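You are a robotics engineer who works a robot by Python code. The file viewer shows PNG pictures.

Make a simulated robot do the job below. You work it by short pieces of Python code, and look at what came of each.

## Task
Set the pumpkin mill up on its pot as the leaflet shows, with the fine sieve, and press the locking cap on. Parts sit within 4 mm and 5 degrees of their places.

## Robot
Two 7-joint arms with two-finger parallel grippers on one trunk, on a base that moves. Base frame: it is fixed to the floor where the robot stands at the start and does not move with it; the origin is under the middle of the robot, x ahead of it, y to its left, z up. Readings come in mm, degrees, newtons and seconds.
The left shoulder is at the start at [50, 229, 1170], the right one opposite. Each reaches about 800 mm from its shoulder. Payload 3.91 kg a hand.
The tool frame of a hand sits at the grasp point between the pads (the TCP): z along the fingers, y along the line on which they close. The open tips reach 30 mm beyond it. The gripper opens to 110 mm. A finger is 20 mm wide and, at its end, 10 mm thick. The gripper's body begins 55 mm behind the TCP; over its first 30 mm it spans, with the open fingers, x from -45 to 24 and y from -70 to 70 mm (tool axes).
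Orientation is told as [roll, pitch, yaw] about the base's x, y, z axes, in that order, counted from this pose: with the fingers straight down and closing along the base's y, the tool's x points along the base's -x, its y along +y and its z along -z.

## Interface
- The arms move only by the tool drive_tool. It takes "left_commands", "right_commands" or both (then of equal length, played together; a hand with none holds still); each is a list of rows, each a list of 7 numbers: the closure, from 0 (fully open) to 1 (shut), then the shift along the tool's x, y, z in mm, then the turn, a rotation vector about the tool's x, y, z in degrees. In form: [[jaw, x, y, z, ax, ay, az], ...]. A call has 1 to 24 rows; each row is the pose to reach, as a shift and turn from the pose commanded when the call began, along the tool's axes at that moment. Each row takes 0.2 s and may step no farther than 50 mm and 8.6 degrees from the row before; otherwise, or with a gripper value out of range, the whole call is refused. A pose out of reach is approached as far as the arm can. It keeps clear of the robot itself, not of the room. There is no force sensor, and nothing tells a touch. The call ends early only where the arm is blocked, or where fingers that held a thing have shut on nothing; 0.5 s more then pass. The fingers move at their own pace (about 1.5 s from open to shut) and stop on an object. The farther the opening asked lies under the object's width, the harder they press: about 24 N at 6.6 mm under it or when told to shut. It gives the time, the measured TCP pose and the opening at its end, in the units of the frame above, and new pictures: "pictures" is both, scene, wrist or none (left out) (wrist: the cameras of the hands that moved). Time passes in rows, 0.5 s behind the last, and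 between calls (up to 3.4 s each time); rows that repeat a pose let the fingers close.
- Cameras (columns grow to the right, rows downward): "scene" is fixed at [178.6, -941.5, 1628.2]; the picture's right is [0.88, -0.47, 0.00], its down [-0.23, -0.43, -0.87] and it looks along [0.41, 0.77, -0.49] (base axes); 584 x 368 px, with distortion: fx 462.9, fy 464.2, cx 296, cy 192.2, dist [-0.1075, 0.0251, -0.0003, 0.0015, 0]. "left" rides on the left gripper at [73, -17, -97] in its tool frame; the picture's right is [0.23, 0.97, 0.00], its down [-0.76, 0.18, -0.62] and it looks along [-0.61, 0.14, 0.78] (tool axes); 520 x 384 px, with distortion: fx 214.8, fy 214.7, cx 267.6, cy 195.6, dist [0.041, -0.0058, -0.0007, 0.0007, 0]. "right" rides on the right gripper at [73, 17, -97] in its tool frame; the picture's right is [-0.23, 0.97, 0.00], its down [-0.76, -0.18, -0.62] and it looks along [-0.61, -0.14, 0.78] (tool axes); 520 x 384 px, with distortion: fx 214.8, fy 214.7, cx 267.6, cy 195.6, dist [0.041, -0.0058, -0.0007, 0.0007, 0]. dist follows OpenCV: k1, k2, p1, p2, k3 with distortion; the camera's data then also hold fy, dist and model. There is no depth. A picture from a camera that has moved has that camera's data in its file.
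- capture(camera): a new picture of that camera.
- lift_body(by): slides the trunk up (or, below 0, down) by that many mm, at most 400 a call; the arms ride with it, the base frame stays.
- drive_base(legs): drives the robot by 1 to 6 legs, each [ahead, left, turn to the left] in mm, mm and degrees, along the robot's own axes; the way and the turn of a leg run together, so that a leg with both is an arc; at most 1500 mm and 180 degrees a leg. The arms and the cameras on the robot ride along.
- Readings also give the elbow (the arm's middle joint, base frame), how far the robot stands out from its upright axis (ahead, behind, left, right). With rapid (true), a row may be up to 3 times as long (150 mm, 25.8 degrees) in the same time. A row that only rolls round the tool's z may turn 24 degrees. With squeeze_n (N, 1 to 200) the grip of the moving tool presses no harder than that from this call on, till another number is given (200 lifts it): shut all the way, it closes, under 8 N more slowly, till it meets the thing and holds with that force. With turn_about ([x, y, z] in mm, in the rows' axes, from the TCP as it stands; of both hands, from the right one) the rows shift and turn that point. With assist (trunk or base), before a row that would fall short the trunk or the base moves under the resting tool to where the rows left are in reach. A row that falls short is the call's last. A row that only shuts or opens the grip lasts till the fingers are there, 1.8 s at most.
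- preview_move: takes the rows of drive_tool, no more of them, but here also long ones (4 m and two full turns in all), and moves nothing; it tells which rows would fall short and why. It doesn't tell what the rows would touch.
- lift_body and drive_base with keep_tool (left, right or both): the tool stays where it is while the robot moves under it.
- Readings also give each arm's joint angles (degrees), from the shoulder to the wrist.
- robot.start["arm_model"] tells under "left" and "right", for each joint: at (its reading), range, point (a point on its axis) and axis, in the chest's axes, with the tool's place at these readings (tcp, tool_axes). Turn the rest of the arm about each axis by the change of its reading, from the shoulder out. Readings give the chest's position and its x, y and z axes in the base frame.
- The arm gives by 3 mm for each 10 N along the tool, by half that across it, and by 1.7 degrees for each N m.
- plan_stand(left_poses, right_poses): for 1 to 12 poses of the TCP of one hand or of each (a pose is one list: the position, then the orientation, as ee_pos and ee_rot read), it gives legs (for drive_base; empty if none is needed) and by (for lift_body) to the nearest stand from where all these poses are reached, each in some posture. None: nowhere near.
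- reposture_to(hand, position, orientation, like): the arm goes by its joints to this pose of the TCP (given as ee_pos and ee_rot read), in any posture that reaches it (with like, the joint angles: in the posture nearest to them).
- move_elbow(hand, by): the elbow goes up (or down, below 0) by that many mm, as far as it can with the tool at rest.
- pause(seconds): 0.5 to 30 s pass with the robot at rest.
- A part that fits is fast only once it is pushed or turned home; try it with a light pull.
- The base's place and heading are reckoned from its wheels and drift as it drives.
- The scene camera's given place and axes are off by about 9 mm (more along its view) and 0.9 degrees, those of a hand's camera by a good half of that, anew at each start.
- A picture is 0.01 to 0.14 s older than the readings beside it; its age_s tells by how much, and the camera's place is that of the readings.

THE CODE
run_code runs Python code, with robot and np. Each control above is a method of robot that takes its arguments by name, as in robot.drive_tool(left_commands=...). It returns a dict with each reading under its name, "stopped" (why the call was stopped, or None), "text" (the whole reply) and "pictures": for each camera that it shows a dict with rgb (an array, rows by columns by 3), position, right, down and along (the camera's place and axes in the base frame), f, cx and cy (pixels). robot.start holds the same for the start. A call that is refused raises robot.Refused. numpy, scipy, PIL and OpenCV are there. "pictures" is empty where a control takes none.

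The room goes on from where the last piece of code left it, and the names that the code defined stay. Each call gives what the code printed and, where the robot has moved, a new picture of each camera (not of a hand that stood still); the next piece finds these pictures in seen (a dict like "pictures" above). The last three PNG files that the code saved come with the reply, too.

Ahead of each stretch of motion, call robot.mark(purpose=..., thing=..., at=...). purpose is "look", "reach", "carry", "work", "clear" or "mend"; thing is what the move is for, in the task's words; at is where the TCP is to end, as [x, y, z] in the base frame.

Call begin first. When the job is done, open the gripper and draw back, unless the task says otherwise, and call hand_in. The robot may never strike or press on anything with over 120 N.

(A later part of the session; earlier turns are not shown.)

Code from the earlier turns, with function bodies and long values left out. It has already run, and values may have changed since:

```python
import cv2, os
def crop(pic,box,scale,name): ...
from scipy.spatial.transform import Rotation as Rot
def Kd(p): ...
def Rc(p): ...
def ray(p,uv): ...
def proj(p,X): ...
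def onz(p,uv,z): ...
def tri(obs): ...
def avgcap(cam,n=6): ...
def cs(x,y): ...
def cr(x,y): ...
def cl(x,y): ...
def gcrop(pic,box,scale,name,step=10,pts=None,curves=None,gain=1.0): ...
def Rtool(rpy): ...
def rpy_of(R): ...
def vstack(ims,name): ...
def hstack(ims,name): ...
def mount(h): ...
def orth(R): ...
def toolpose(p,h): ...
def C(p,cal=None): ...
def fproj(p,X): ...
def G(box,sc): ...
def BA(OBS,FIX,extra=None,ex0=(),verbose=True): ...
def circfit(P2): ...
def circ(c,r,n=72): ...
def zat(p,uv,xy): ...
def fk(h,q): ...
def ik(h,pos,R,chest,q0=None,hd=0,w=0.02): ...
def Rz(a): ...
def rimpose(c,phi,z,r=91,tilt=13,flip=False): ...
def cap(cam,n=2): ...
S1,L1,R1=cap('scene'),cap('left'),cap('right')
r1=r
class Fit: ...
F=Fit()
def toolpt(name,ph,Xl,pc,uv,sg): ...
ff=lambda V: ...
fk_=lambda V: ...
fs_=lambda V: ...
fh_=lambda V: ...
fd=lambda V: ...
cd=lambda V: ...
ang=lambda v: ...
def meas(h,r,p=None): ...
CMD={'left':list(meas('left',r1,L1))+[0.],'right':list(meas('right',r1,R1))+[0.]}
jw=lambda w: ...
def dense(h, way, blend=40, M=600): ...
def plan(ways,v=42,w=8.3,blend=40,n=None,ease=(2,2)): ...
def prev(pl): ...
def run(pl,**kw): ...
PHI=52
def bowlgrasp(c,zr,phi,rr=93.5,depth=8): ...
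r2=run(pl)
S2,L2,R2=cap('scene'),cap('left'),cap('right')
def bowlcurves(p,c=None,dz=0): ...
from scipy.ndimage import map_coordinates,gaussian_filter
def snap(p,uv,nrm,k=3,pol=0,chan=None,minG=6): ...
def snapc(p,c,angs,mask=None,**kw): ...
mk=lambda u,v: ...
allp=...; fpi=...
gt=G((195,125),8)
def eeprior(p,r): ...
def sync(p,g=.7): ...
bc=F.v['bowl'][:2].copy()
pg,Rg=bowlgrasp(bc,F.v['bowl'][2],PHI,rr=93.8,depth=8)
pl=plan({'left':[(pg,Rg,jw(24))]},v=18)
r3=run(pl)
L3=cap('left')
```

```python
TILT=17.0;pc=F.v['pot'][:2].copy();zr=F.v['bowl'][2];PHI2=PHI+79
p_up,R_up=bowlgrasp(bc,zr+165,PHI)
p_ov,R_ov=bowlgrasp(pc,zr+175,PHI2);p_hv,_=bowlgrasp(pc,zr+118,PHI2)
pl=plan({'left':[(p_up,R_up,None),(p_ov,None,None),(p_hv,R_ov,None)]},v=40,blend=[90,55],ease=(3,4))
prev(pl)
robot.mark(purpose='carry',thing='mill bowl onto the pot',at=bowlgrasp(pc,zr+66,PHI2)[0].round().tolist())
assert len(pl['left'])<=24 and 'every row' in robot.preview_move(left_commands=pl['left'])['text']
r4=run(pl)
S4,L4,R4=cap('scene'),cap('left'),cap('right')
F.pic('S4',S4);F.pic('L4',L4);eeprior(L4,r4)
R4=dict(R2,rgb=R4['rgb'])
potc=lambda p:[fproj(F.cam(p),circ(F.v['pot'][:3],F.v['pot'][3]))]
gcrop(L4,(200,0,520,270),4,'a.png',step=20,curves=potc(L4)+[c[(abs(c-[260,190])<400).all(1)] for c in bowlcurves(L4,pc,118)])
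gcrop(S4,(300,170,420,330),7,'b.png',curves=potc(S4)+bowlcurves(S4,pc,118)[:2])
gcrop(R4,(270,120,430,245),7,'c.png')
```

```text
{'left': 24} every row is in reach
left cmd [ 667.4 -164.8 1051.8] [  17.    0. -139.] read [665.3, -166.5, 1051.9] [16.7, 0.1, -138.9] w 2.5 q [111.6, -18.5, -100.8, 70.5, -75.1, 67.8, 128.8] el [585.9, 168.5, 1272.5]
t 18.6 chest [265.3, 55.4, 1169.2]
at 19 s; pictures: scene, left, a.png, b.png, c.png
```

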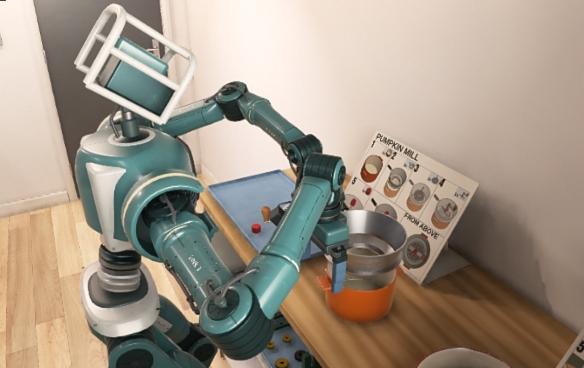

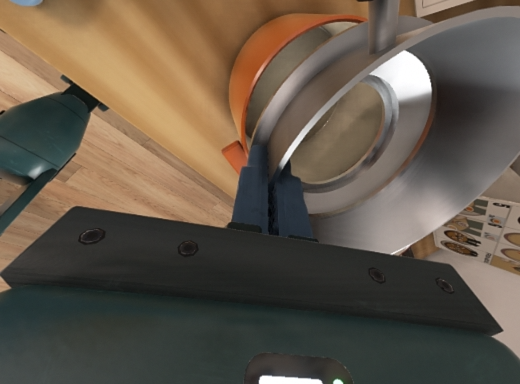

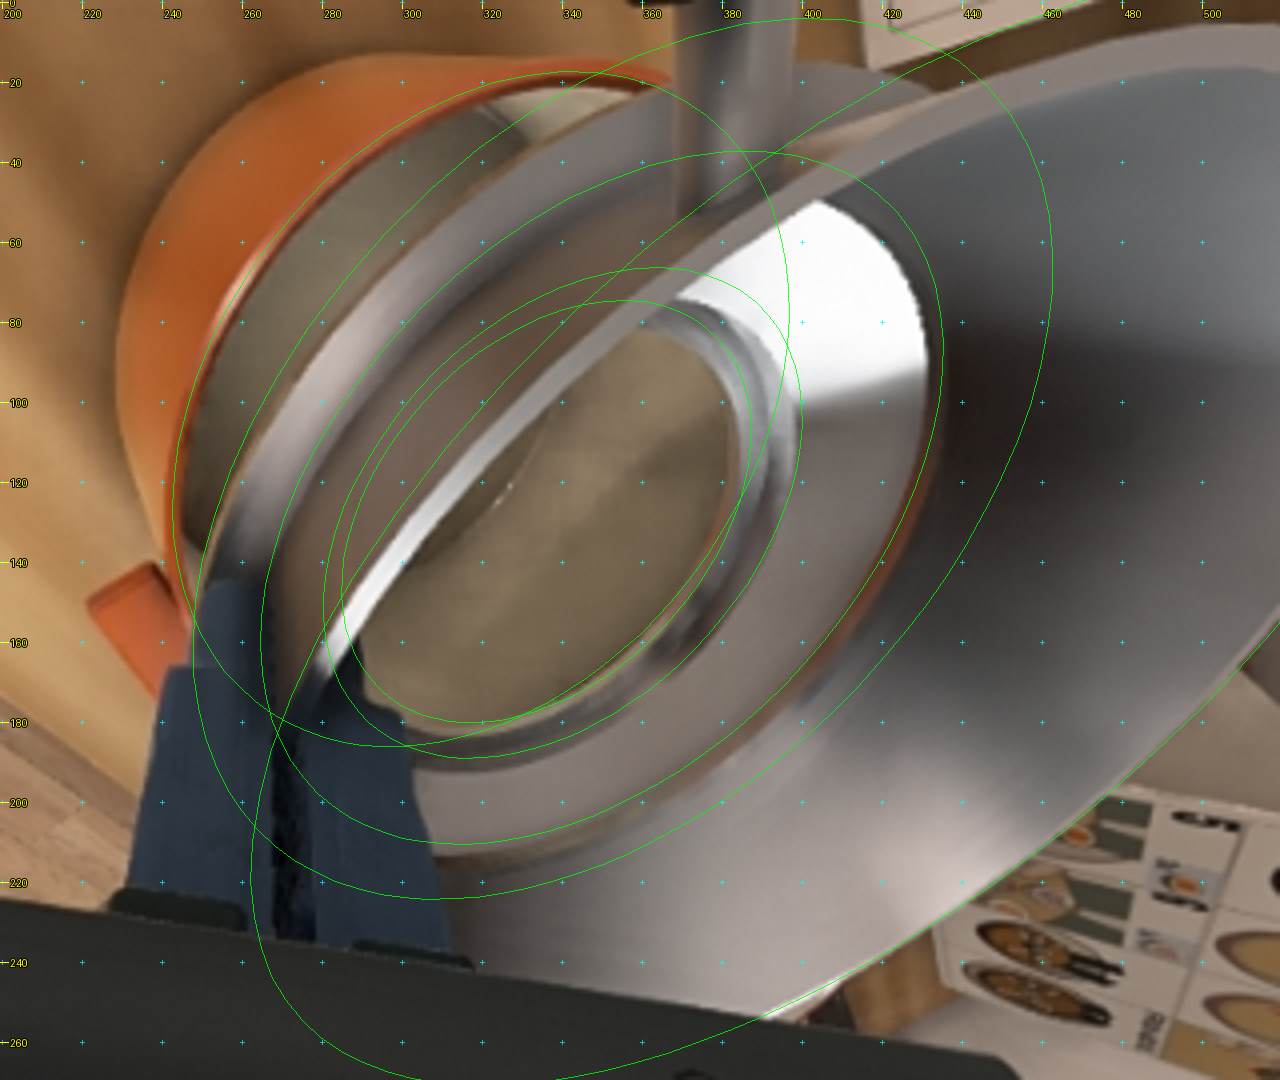

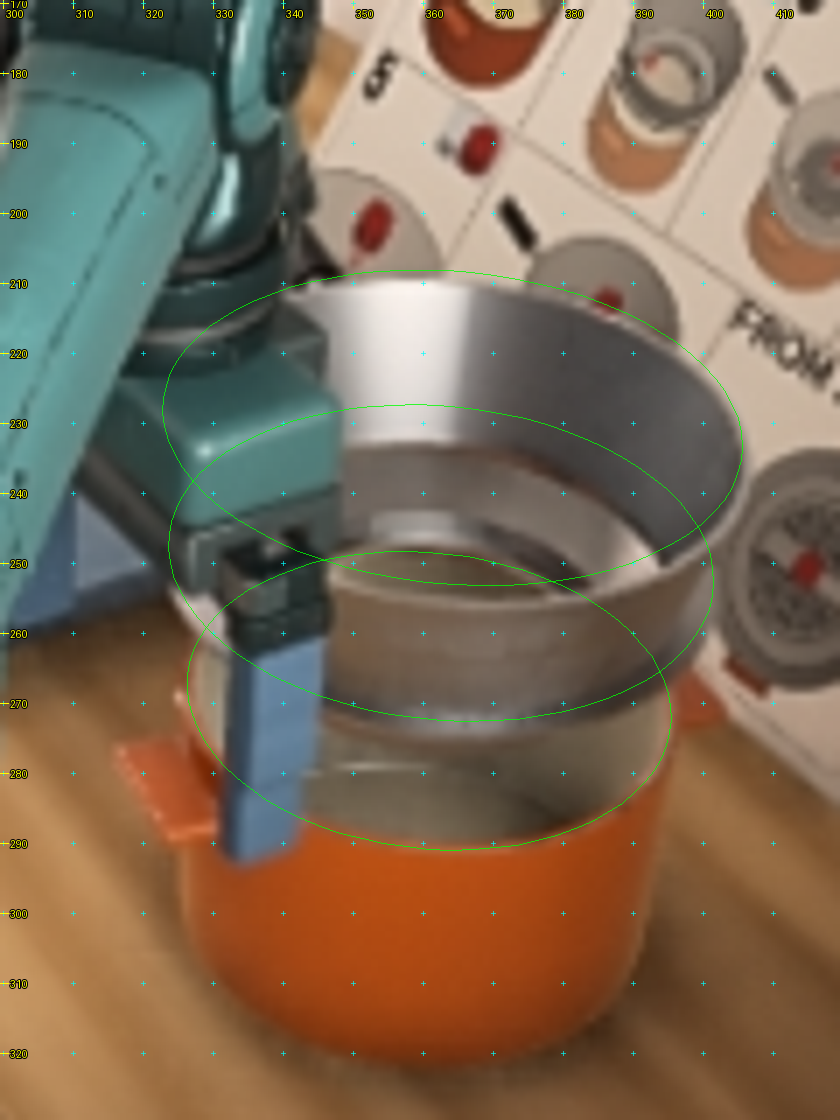

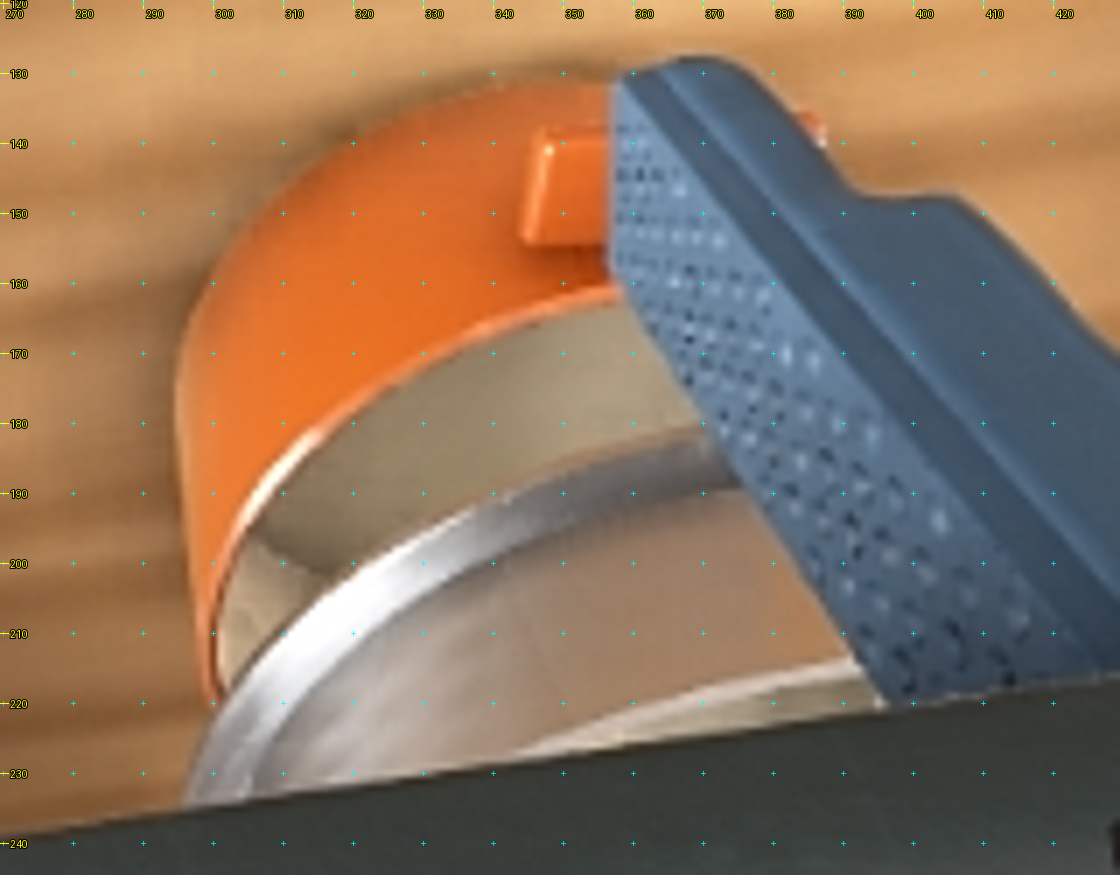

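```python
def circle3(name,p,uvs,deps,f,sg=.6):
    uvs=np.array(uvs,float);rl=np.atleast_2d(ray(dict(p,right=[1,0,0],down=[0,1,0],along=[0,0,1]),uvs))
    def g(V):
        q=F.cam(p,V);c,n,r=f(V);d=rl@Rc(q).T;X=q['position']+d*(((c-q['position'])@n)/(d@n))[:,None]
        e=X-c;e/=np.linalg.norm(e,axis=1)[:,None];Y=c+e*r
        a=fproj(q,Y);b=fproj(q,Y+np.cross(n,e)*.1)-a;b/=np.linalg.norm(b,axis=1)[:,None];w=uvs-a
        return (w[:,0]*b[:,1]-w[:,1]*b[:,0])/sg
    F.add(f'circ {name} {p["n"]}',deps+F.deps(p),g)
def nrm(b): n=np.array([np.tan(np.radians(b[3])),np.tan(np.radians(b[4])),1]);return n/np.linalg.norm(n)
def circ3(c,n,r,angs=np.arange(0,361,4)):
    e1=np.cross([0,1,0],n);e1/=np.linalg.norm(e1);e2=np.cross(n,e1);a=np.radians(angs);return c+r*(np.outer(np.cos(a),e1)+np.outer(np.sin(a),e2))
def bpart(B,part):
    def f(V):
        b=V[B];n=nrm(b)
        if part.startswith('rim'): return b[:3],n,V['bowl'][3]+{'rim':0,'rimin':-1,'rimout':1}[part]*V['rimw'][0]
        return b[:3]+n*(V[part][0]-V['bowl'][2]),n,V[part][1]
    return [B,'bowl','rimw']+([] if part.startswith('rim') else [part]),f
def snap3(p,cnr,angs,mask=None,**kw):
    q=F.cam(p);c,n_,r=cnr;angs=np.array(angs,float);P_=lambda r,a:fproj(q,circ3(c,n_,r,a))
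    uv=P_(r,angs);t=P_(r,angs+.5)-uv;n=np.c_[t[:,1],-t[:,0]];n/=np.linalg.norm(n,axis=1)[:,None];n*=np.sign(((P_(r+.3,angs)-uv)*n).sum(1))[:,None]
    if mask is not None: m=np.array([mask(*u) for u in uv],bool);uv=uv[m];n=n[m]
    return snap(p,uv,n,**kw)
def cv3(p,cnr):
    q=F.cam(p);X=circ3(*cnr);c=(X-q['position'])@Rc(q);return fproj(q,X[(c[:,2]>0)&(np.hypot(c[:,0],c[:,1])<1.9*c[:,2])])
F.var('B4',[pc[0],pc[1],zr+115,0,0])
a4=G((200,0),4);b4=G((300,170),7);c4=G((270,120),7)
def addb(B,part,p,g,pts,sg=.7): d,f=bpart(B,part);circle3(B+part,p,[g(*q) for q in pts],d,f,sg)
addb('B4','rimin',L4,a4,[(335,665),(420,553),(500,465),(600,365),(700,280),(820,198),(1000,115),(1120,80),(1240,68)])
addb('B4','rimout',L4,a4,[(1000,72),(1120,39),(1250,23),(1240,665),(1100,797),(950,915),(800,1008)])
addb('B4','knee',L4,a4,[(830,204),(890,255),(922,330),(927,390),(890,550),(800,675),(650,790),(500,852)])
addb('B4','seat',L4,a4,[(700,300),(760,333),(793,400),(785,500),(740,595),(600,728),(480,771)])
addb('B4','hole',L4,a4,[(660,333),(720,372),(740,440),(715,540),(650,635),(550,712),(450,738)],1.)
addb('B4','flange',L4,a4,[(640,100),(500,182),(380,292),(290,415),(240,505),(830,65),(900,78)],1.)
addb('B4','rim',S4,b4,[(400,279),(500,286),(600,317),(690,375),(740,455),(715,530),(620,585),(500,604),(350,582)])
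addb('B4','flange',S4,b4,[(350,725),(470,739),(590,718),(680,655),(707,600)],1.)
addb('B4','rim',R4,c4,[(560,745),(660,708),(760,680),(850,665)])
addb('B4','flange',R4,c4,[(187,800),(220,705),(300,615),(420,535),(560,472),(690,433)],.8)
F.circle('potin',L4,[a4(*q) for q in[(183,520),(195,420),(235,315),(320,205),(420,130),(520,92),(600,88)]],['pot','potw'],fpi,1.)
F.circle('potout',L4,[a4(*q) for q in[(165,520),(170,570),(560,57),(630,63)]],['pot','potw'],lambda V:V['pot']+[0,0,0,V['potw'][0]],1.)
F.pt('ph1',[(L4,a4(87,603))],.8)
F.solve();F.show(['B4','pot','potw','bowl','flange','knee','seat','hole','cal_left','cal_right','cal_scene','ph1','ph2','ph3','zs'])
print(F.tool(L4)[0],rpy_of(F.tool(L4)[1]))
b=F.v['B4']
print('handle az',[ang(onz(F.cam(L4),a4(*q),b[2]-11+2)[:2]-b[:2]) for q in((735,20),(733,150))],[ang(onz(F.cam(L3),G((0,0),2.8)(*q),zr-11)[:2]-bc) for q in((1070,10),(1066,100))])
gcrop(L4,(200,0,520,270),4,'a.png',step=20,curves=potc(L4)+[cv3(L4,bpart('B4',k)[1](F.v)) for k in('rim','flange','knee','seat','hole')])
```

```text
B4 [ 725.61 -237.9  1057.73    0.28   -0.56] +- [0.58 0.54 0.68 0.15 0.16]
pot [ 727.74 -234.14  946.72   83.23] +- [0.56 0.54 0.83 0.25]
potw [1.76] +- [0.18]
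bowl [687.37 391.47 941.2   93.92] +- [0.45 0.46 0.73 0.22]
flange [888.45  90.6 ] +- [0.87 0.26]
knee [881.45  75.57] +- [0.9  0.26]
seat [866.78  57.93] +- [0.98 0.32]
hole [859.52  50.73] +- [0.96 0.25]
cal_left [ 0.47  0.22 -0.19  0.17  3.12  4.72] +- [0.1  0.11 0.11 0.41 0.38 0.58]
cal_right [-0.48 -0.42  0.01 -1.53  0.38  1.04] +- [0.13 0.13 0.1  0.51 0.49 0.65]
cal_scene [  0.87  -0.09   0.13  -5.13  -5.19 -11.92] +- [0.11 0.13 0.11 2.99 2.39 2.97]
ph1 [ 628.16 -191.9   931.69] +- [0.6  0.62 0.92]
ph2 [ 620.56 -240.45  931.55] +- [0.67 0.67 0.94]
ph3 [ 834.05 -227.02  931.74] +- [1.23 1.04 1.01]
zs [857.73] +- [1.19]
  !! pt ph2 R1 [-1.   2.5]
  !! prior n_L2 [ 0.4  0.  -0.6 -0.7 -0.1 -2.1]
  !! circ rimin L2 [-2.8  0.1  0.2 -0.1  0.1  0.1  0.1  0.1 -0.4  0.   0.2  0.2  0.2  0.1  0.3 -0.3 -0.1 -0.1  0.   0.1  0.2]
  !! circ rimout L2 [ 0.2 -5.4  0.1  0.4  0.4  0.2  0.1 -0.1  0.1 -0.1  0.4]
  !! circ potin R2 [-1.1 -1.   2.3 -0.7 -1.2 -1.7 -1.7 -1.8  1.7  1.2  0.9  0.7  0.3  0.2]
  !! circ potin R1 [ 0.3 -0.3 -1.9 -1.7 -1.4  0.4  0.2 -0.9 -0.8 -0.6 -0.3 -0.5 -1.1  0.6  0.7  0.3  0.1  0.1 -0.  -0.  -0.   0.   0. ]
  !! circ B4rimin L4 [-3.   0.1  1.5  0.7 -0.5 -1.2  0.3  0.5 -0.1]
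  !! circ B4knee L4 [-0.7  0.5  0.9  0.6 -2.4 -1.1  1.4 -0.5]
  !! circ B4hole L4 [ 0.3 -0.5  0.3  1.7  1.9  0.6 -1.3]
  !! circ B4flange L4 [-0.1  0.6  1.2  1.8  0.9  0.  -0.2]
[ 664.8  -166.54 1052.62] [  16.63    0.09 -138.82]
handle az [np.float64(79.99149118339338), np.float64(80.2171674799409)] [np.float64(-0.7707972836579925), np.float64(-0.4625910791391733)]
at 19 s; pictures: a.png
```

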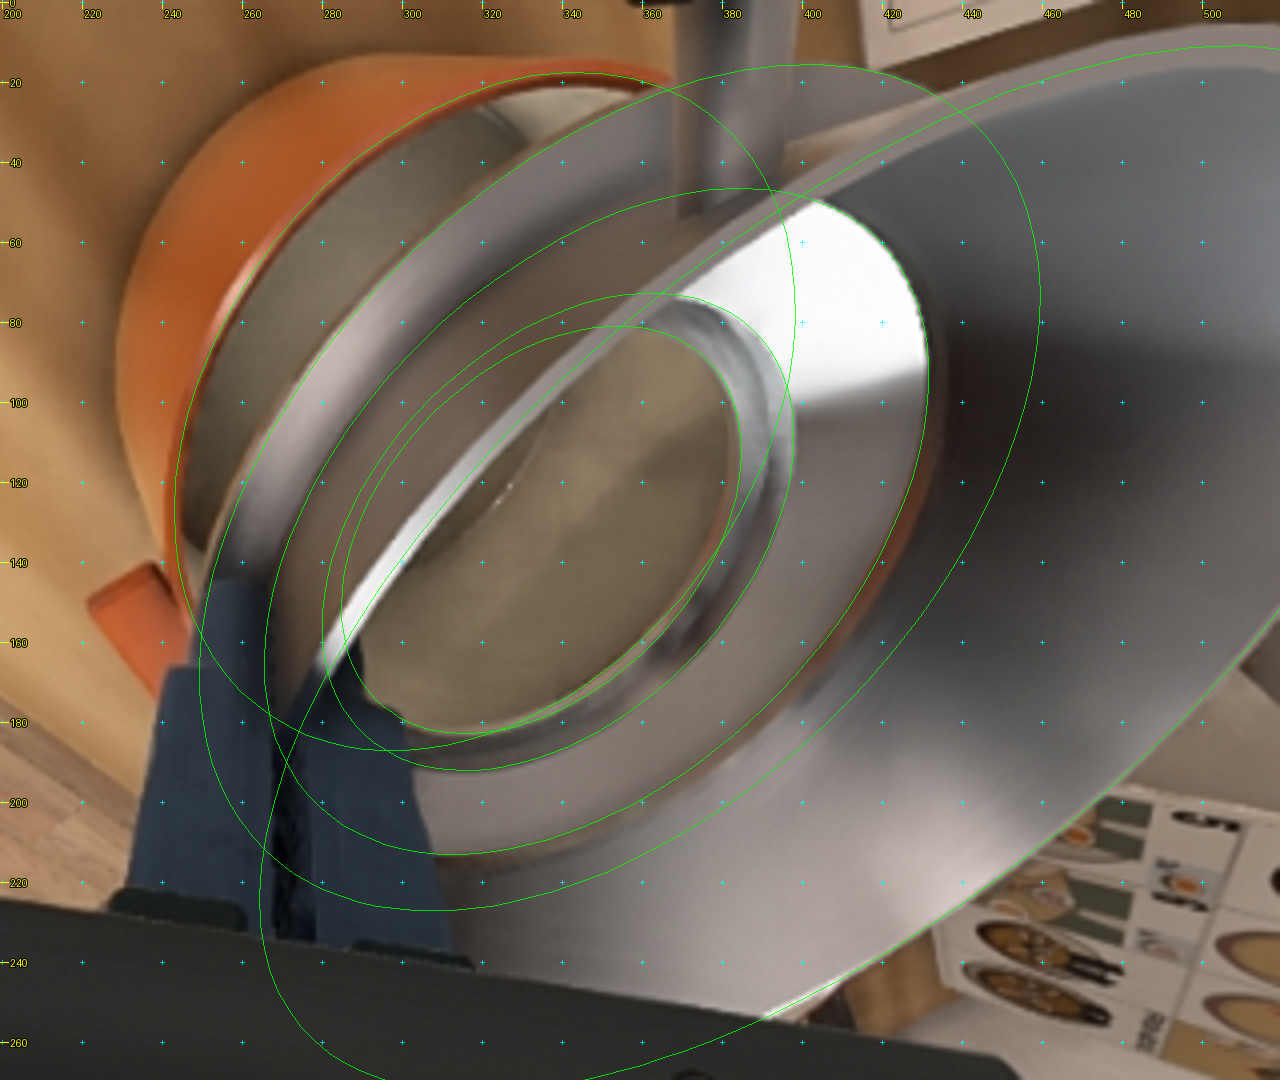

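```python
def level(n):
    ax=np.cross(n,[0,0,1]);return Rot.from_rotvec(ax/max(np.linalg.norm(ax),1e-9)*np.arcsin(np.linalg.norm(ax))).as_matrix()
def rigid(h,frm,to,dR):
    t,R,_=CMD[h];return np.array(to)+dR@(t-frm),dR@R
b=F.v['B4'];pc=F.v['pot'][:2].copy();dR=Rz(.3)@level(nrm(b))
pa,Ra=rigid('left',b[:3],[pc[0],pc[1],1030],dR);pb,_=rigid('left',b[:3],[pc[0],pc[1],1004.5],dR)
r5=run(plan({'left':[(pa,Ra,None),(pb,None,None)]},v=11,blend=15,ease=(2,4)))
S5,L5,R5=cap('scene'),cap('left'),cap('right')
F.pic('S5',S5);F.pic('L5',L5);eeprior(L5,r5);R5=dict(R2,rgb=R5['rgb'])
print(F.tool(L5)[0],rpy_of(F.tool(L5)[1]))
F.var('B5',[pc[0],pc[1],1004.5,0,0])
bcv=lambda p,B,ks=('rim','flange','knee','seat','hole'):[cv3(p,bpart(B,k)[1](F.v)) for k in ks]
gcrop(L5,(200,0,520,270),4,'a.png',step=20,curves=bcv(L5,'B5'))
gcrop(S5,(300,200,420,330),8,'b.png',curves=bcv(S5,'B5')[:2])
gcrop(R5,(270,120,430,245),7,'c.png',curves=bcv(R5,'B5')[:2]+potc(R5))
```

```text
left cmd [ 669.1 -161.4  997.5] [  17.61   -0.15 -138.7 ] read [666.7, -161.8, 996.8] [17.6, -0.2, -139.0] w 2.5 q [107.0, -18.2, -106.0, 73.5, -79.7, 61.3, 132.0] el [594.7, 168.8, 1246.8]
t 20.3 chest [265.3, 55.4, 1169.1]
[ 667.59 -162.95  996.87] [  17.5    -0.32 -138.71]
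at 20 s; pictures: scene, left, a.png, b.png, c.png
```

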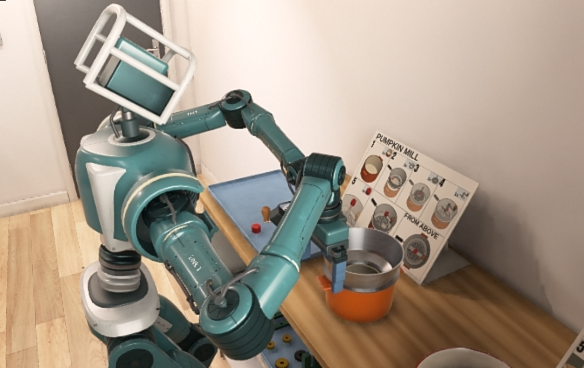

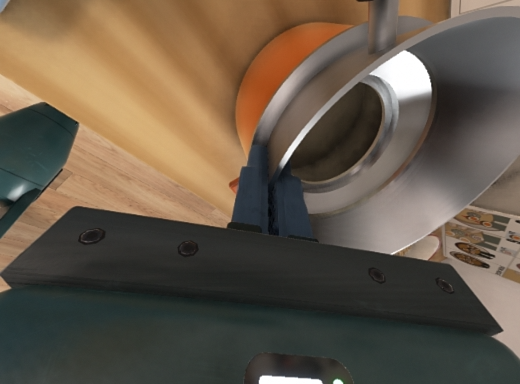

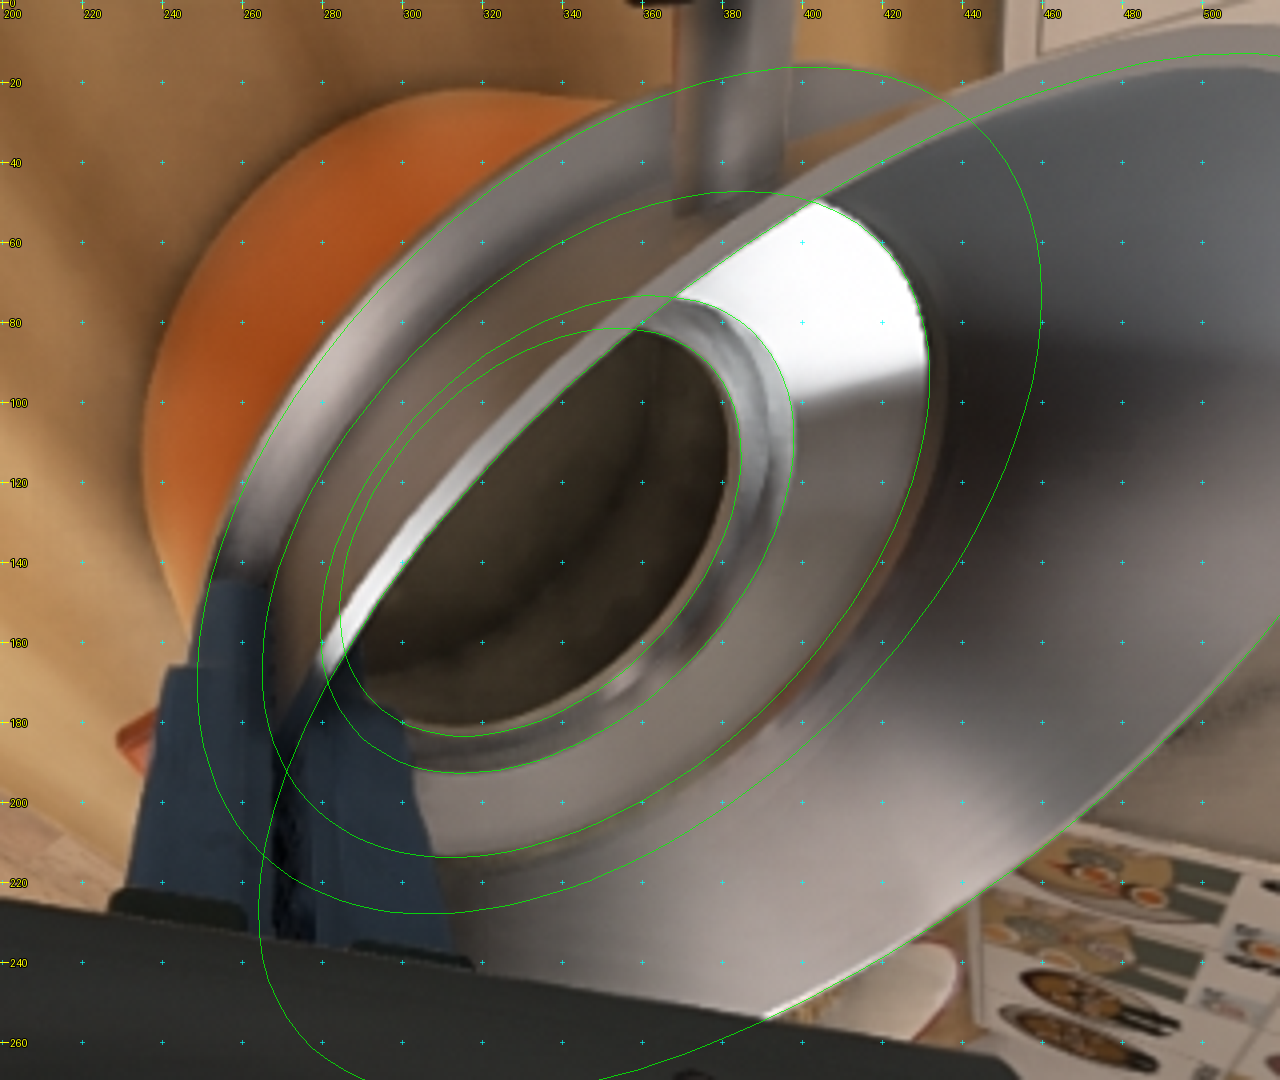

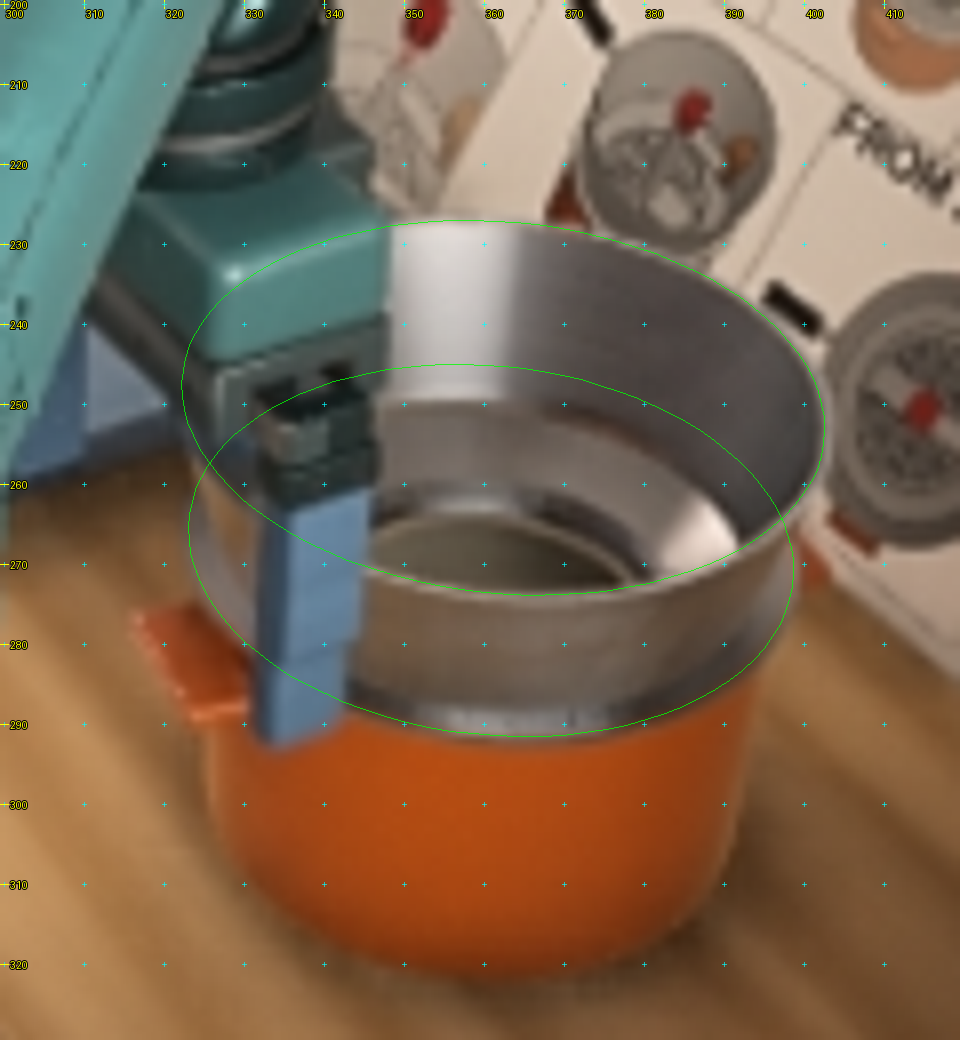

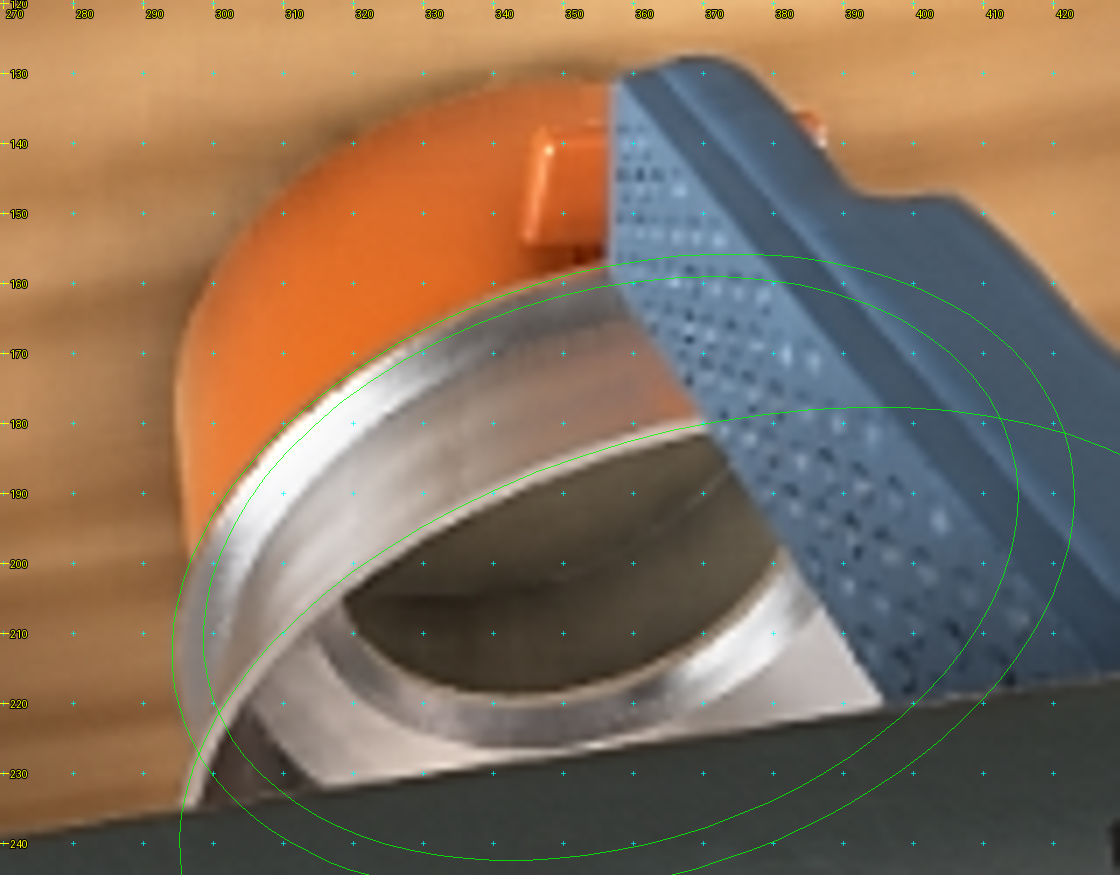

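```python
t,R,_=CMD['left'];Rpark=Rtool([0,-30,-85])
CMD['left'][2]=jw(22)
plL=plan({'left':[(t-R[:,2]*50,R,jw(22)),(t-R[:,2]*150,None,None),((590,400,1150),Rpark,0.)]},v=46,blend=[5,90],ease=(3,3))['left']
CMD['left'][2]=1.
plL=[[jw(22),0,0,0,0,0,0]]+plL
YAW=-99.5;Rw=Rtool([0,0,YAW]);ft=F.v['finetop'].copy();print(ft,F.v['_lf1'],len(plL))
plR=plan({'right':[((ft[0],ft[1],1090),None,None),((ft[0],ft[1],ft[2]+52),Rw,jw(45))]},blend=70,n=17,ease=(3,4))['right']
N=max(len(plL),23)
pl={'left':plL+[plL[-1]]*(N-len(plL)),'right':[[0,0,0,0,0,0,0]]*(N-len(plR))+plR}
for a,b in zip(pl['left'],pl['right']):
    A=CMD['left'][0]+CMD['left'][1]@a[1:4];B=CMD['right'][0]+CMD['right'][1]@b[1:4];print(A.round(),B.round(),np.linalg.norm(A-B).round())
prev(pl)
```

```text
[804.74  67.44 962.59] [ 933.86 -201.27  905.9 ] 19
[ 669. -161.  998.] [ 555. -325. 1095.] 222.0
[ 668. -160. 1005.] [ 555. -325. 1095.] 219.0
[ 663. -155. 1026.] [ 555. -325. 1095.] 213.0
[ 656. -146. 1061.] [ 555. -325. 1095.] 208.0
[ 647. -135. 1104.] [ 555. -325. 1095.] 211.0
[ 639. -107. 1135.] [ 555. -325. 1095.] 237.0
[ 634.  -64. 1142.] [ 558. -319. 1095.] 270.0
[ 629.  -20. 1142.] [ 569. -303. 1095.] 293.0
[ 625.   25. 1143.] [ 587. -274. 1095.] 306.0
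[ 621.   69. 1144.] [ 608. -241. 1094.] 314.0
[ 617.  113. 1145.] [ 629. -208. 1094.] 326.0
[ 613.  157. 1146.] [ 650. -175. 1093.] 338.0
[ 609.  201. 1146.] [ 671. -142. 1093.] 353.0
[ 605.  245. 1147.] [ 693. -109. 1092.] 369.0
[ 600.  290. 1148.] [ 714.  -75. 1092.] 387.0
[ 596.  335. 1149.] [ 735.  -42. 1091.] 406.0
[ 593.  371. 1149.] [ 756.   -9. 1091.] 417.0
[ 591.  393. 1150.] [ 777.   24. 1089.] 418.0
[ 590.  400. 1150.] [ 793.   49. 1076.] 412.0
[ 590.  400. 1150.] [ 802.   62. 1055.] 410.0
[ 590.  400. 1150.] [ 804.   67. 1034.] 413.0
[ 590.  400. 1150.] [ 805.   67. 1019.] 417.0
[ 590.  400. 1150.] [ 805.   67. 1015.] 418.0
{'left': 23, 'right': 23} every row is in reach
at 20 s; pictures: scene
```

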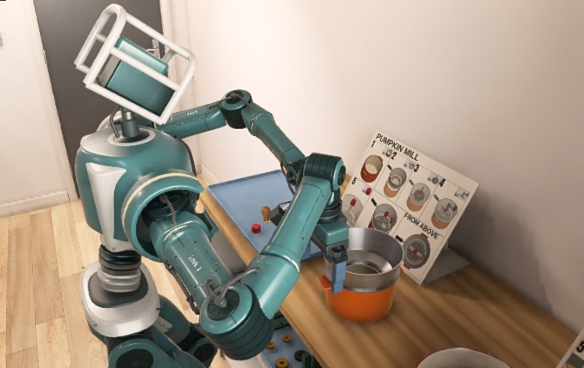

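```python
robot.mark(purpose='clear',thing='mill bowl',at=[590,400,1150])
r6=run({'left':plL})
S6,L6,R6=cap('scene'),cap('left'),cap('right')
F.pic('S6',S6);F.pic('L6',L6);eeprior(L6,r6);R6=dict(R2,rgb=R6['rgb'])
gcrop(L6,(140,60,380,240),5,'a.png',step=20,curves=bcv(L6,'B5')[:2],pts=fproj(F.cam(L6),[F.v[k] for k in('finetop','coarsetop','cranktop','captop','ph1')]))
gcrop(S6,(300,200,420,330),8,'b.png',curves=bcv(S6,'B5')[:2])
gcrop(R6,(270,120,430,245),7,'c.png',curves=bcv(R6,'B5')[:2])
```

```text
left cmd [ 590.  400. 1150.] [ -0. -30. -85.] read [586.7, 397.5, 1152.1] [0.2, -29.9, -85.4] w 109.1 q [117.7, 90.2, -88.6, 114.2, -51.9, 98.6, 129.4] el [332.8, 592.7, 1180.1]
t 25.0 chest [265.0, 55.6, 1169.4]
at 25 s; pictures: scene, left, a.png, b.png, c.png
```

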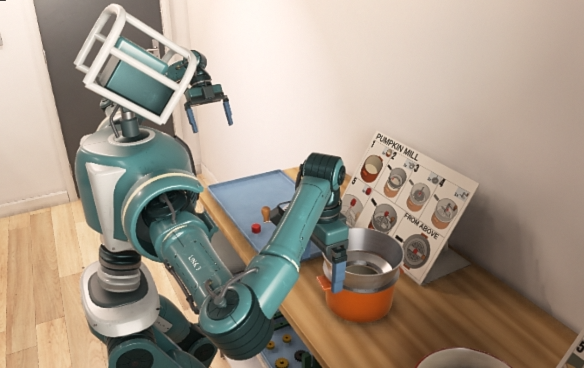

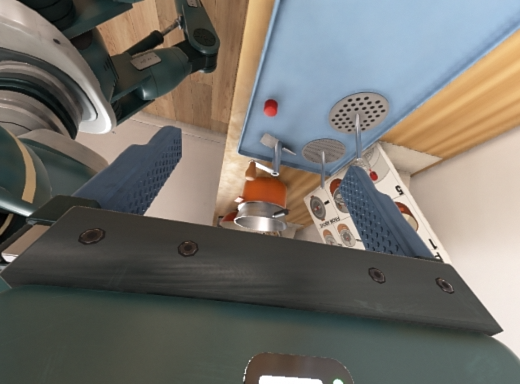

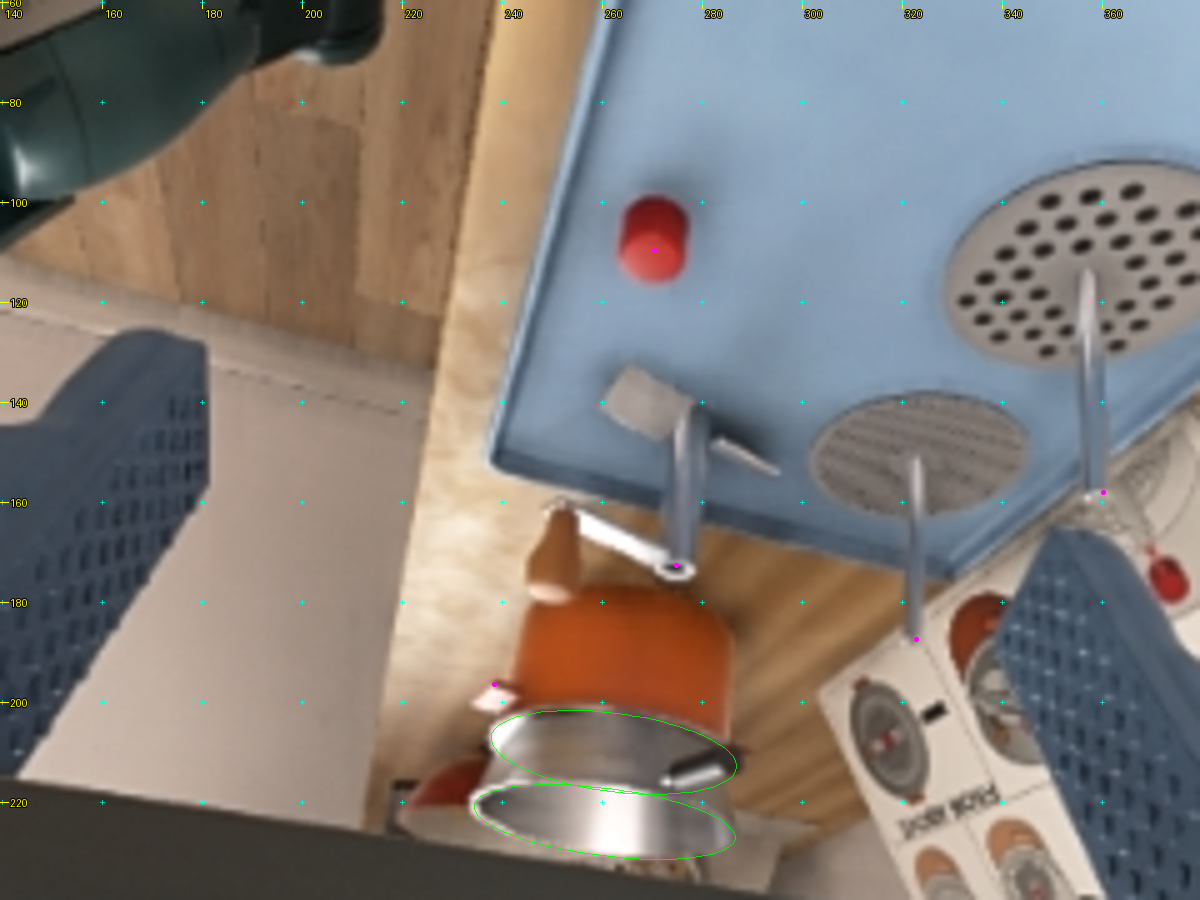

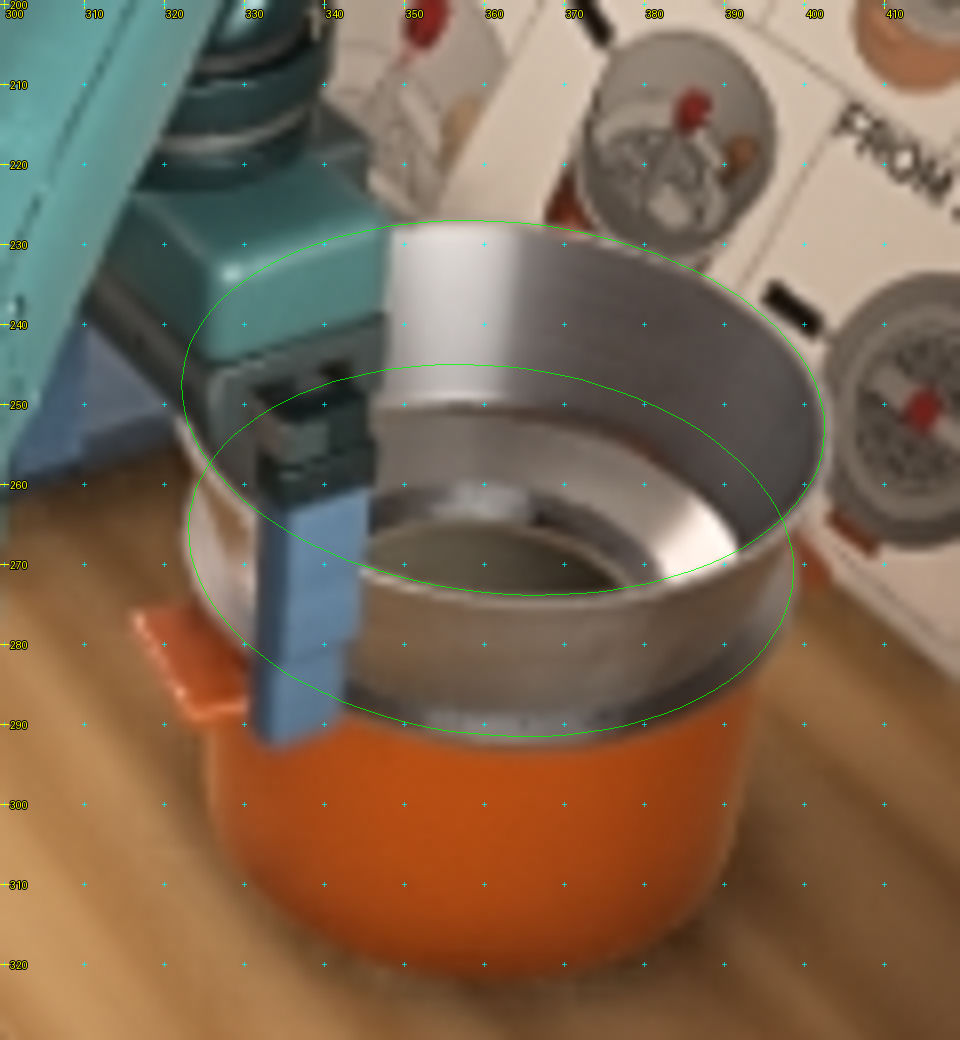

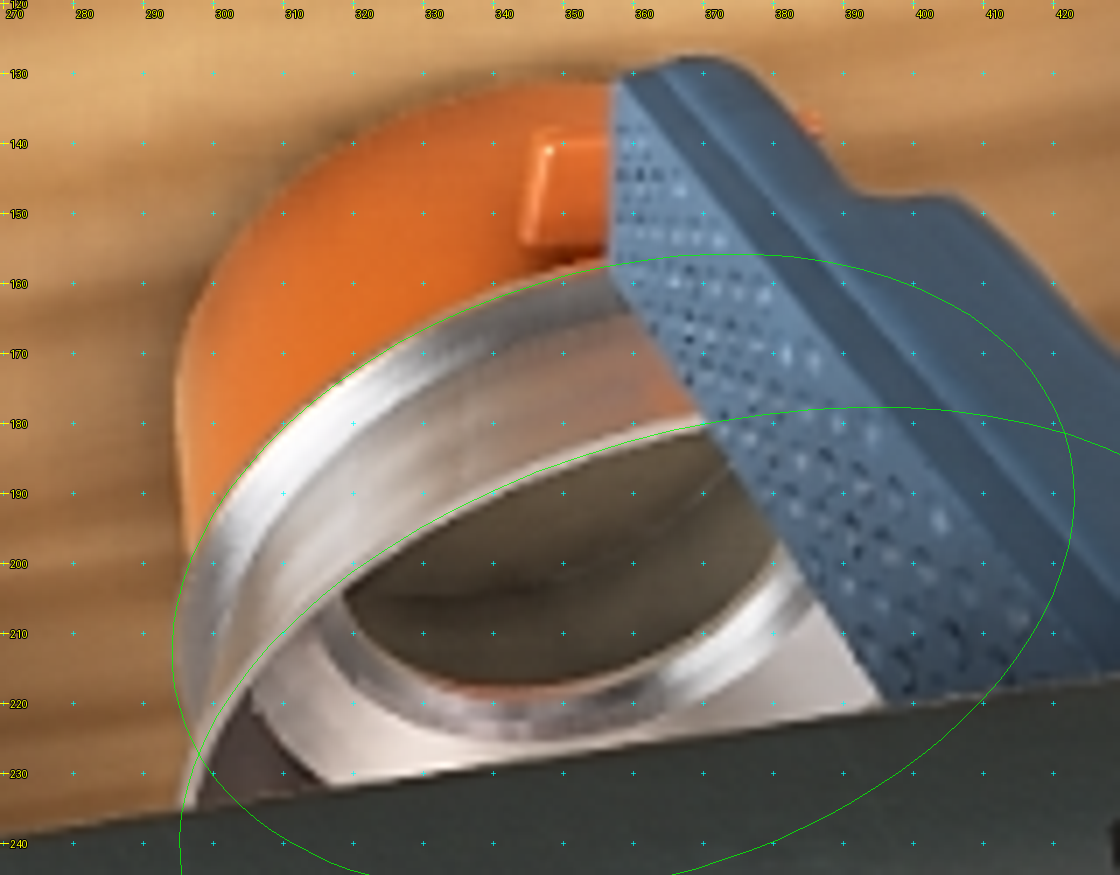

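```python
a6=G((140,60),5);b6=G((300,200),8)
F.pt('finetop',[(L6,a6(913,639))]);F.pt('coarsetop',[(L6,a6(1095,497))]);F.pt('cranktop',[(L6,a6(675,570))]);F.pt('captop',[(L6,a6(652,257))])
addb('B5','rim',S6,b6,[(400,223),(500,222),(620,243),(740,299),(805,365),(826,435),(795,520),(700,578),(560,602),(400,583)])
addb('B5','rim',R6,c4,[(187,798),(215,715),(280,638),(380,560),(520,480),(690,421)])
addb('B5','flange',R6,c4,[(172,640),(200,540),(290,425),(420,330),(590,260)],.8)
addb('B5','seat',R6,c4,[(318,635),(370,695),(450,733),(540,741),(640,728),(740,683),(815,612)],.8)
addb('B5','knee',R6,c4,[(255,705),(285,750),(325,782)],.8)
addb('B5','rim',L6,a6,[(472,806),(500,786),(560,783),(660,796),(720,820),(734,840),(690,857),(600,854),(510,833)],.7)
F.solve();F.show(['B5','pot','finetop','cranktop','captop','zs'],thr=3.1)
ft=F.v['finetop'].copy()
robot.mark(purpose='reach',thing='fine sieve',at=[round(ft[0]),round(ft[1]),round(ft[2]-2)])
r7=run(plan({'right':[((ft[0],ft[1],1090),None,None),((ft[0],ft[1],ft[2]+48),Rw,jw(45))]},blend=70,ease=(3,4)))
S7,L7,R7=cap('scene'),cap('left'),cap('right');L7=dict(L6,rgb=L7['rgb'])
F.pic('S7',S7);F.pic('R7',R7);eeprior(R7,r7);print(F.tool(R7)[0],rpy_of(F.tool(R7)[1]))
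def tipsproj(p,w): return fproj(F.cam(p,local=True),[[x,y,30] for x in(-10,10) for y in(-w/2,w/2)])
gcrop(R7,(170,20,400,240),5.5,'a.png',step=10,curves=bcv(R7,'B5')[:2]+[fproj(F.cam(R7),circ(fd(F.v)[:3],F.v['rs'][0]))],pts=np.r_[fproj(F.cam(R7),[F.v[k] for k in('finetop','cranktop','_lf1','_lf2','_lf3','ph3')]),tipsproj(R7,r7['right_width'])])
gcrop(R7,(0,80,180,260),6,'b.png',step=10,pts=fproj(F.cam(R7),[F.v[k] for k in('captop','cranktop')]))
```

```text
B5 [ 728.38 -233.42 1003.54   -0.14   -0.54] +- [0.95 0.7  1.07 0.33 0.32]
pot [ 727.63 -233.91  946.88   83.21] +- [0.55 0.52 0.82 0.25]
finetop [804.07  67.22 963.36] +- [0.77 0.57 0.85]
cranktop [681.45  54.04 947.78] +- [0.61 0.57 0.96]
captop [626.58 168.03 873.7 ] +- [0.73 0.72 1.1 ]
zs [858.73] +- [1.02]
  !! circ rimout L2 [ 0.2 -5.4  0.1  0.4  0.4  0.1  0.  -0.1  0.1 -0.1  0.4]
right cmd [ 804.1   67.2 1011.4] [ -0.    0.  -99.5] read [804.2, 65.3, 1011.7] [-0.1, -0.1, -99.2] w 44.5 q [96.1, 4.2, -94.3, 61.5, -82.7, 89.7, -23.6] el [628.9, -176.2, 1200.8]
t 28.8 chest [266.6, 55.9, 1170.9]
[ 803.99   64.93 1013.56] [ -0.15  -0.01 -99.3 ]
at 29 s; pictures: scene, right, a.png, b.png
```

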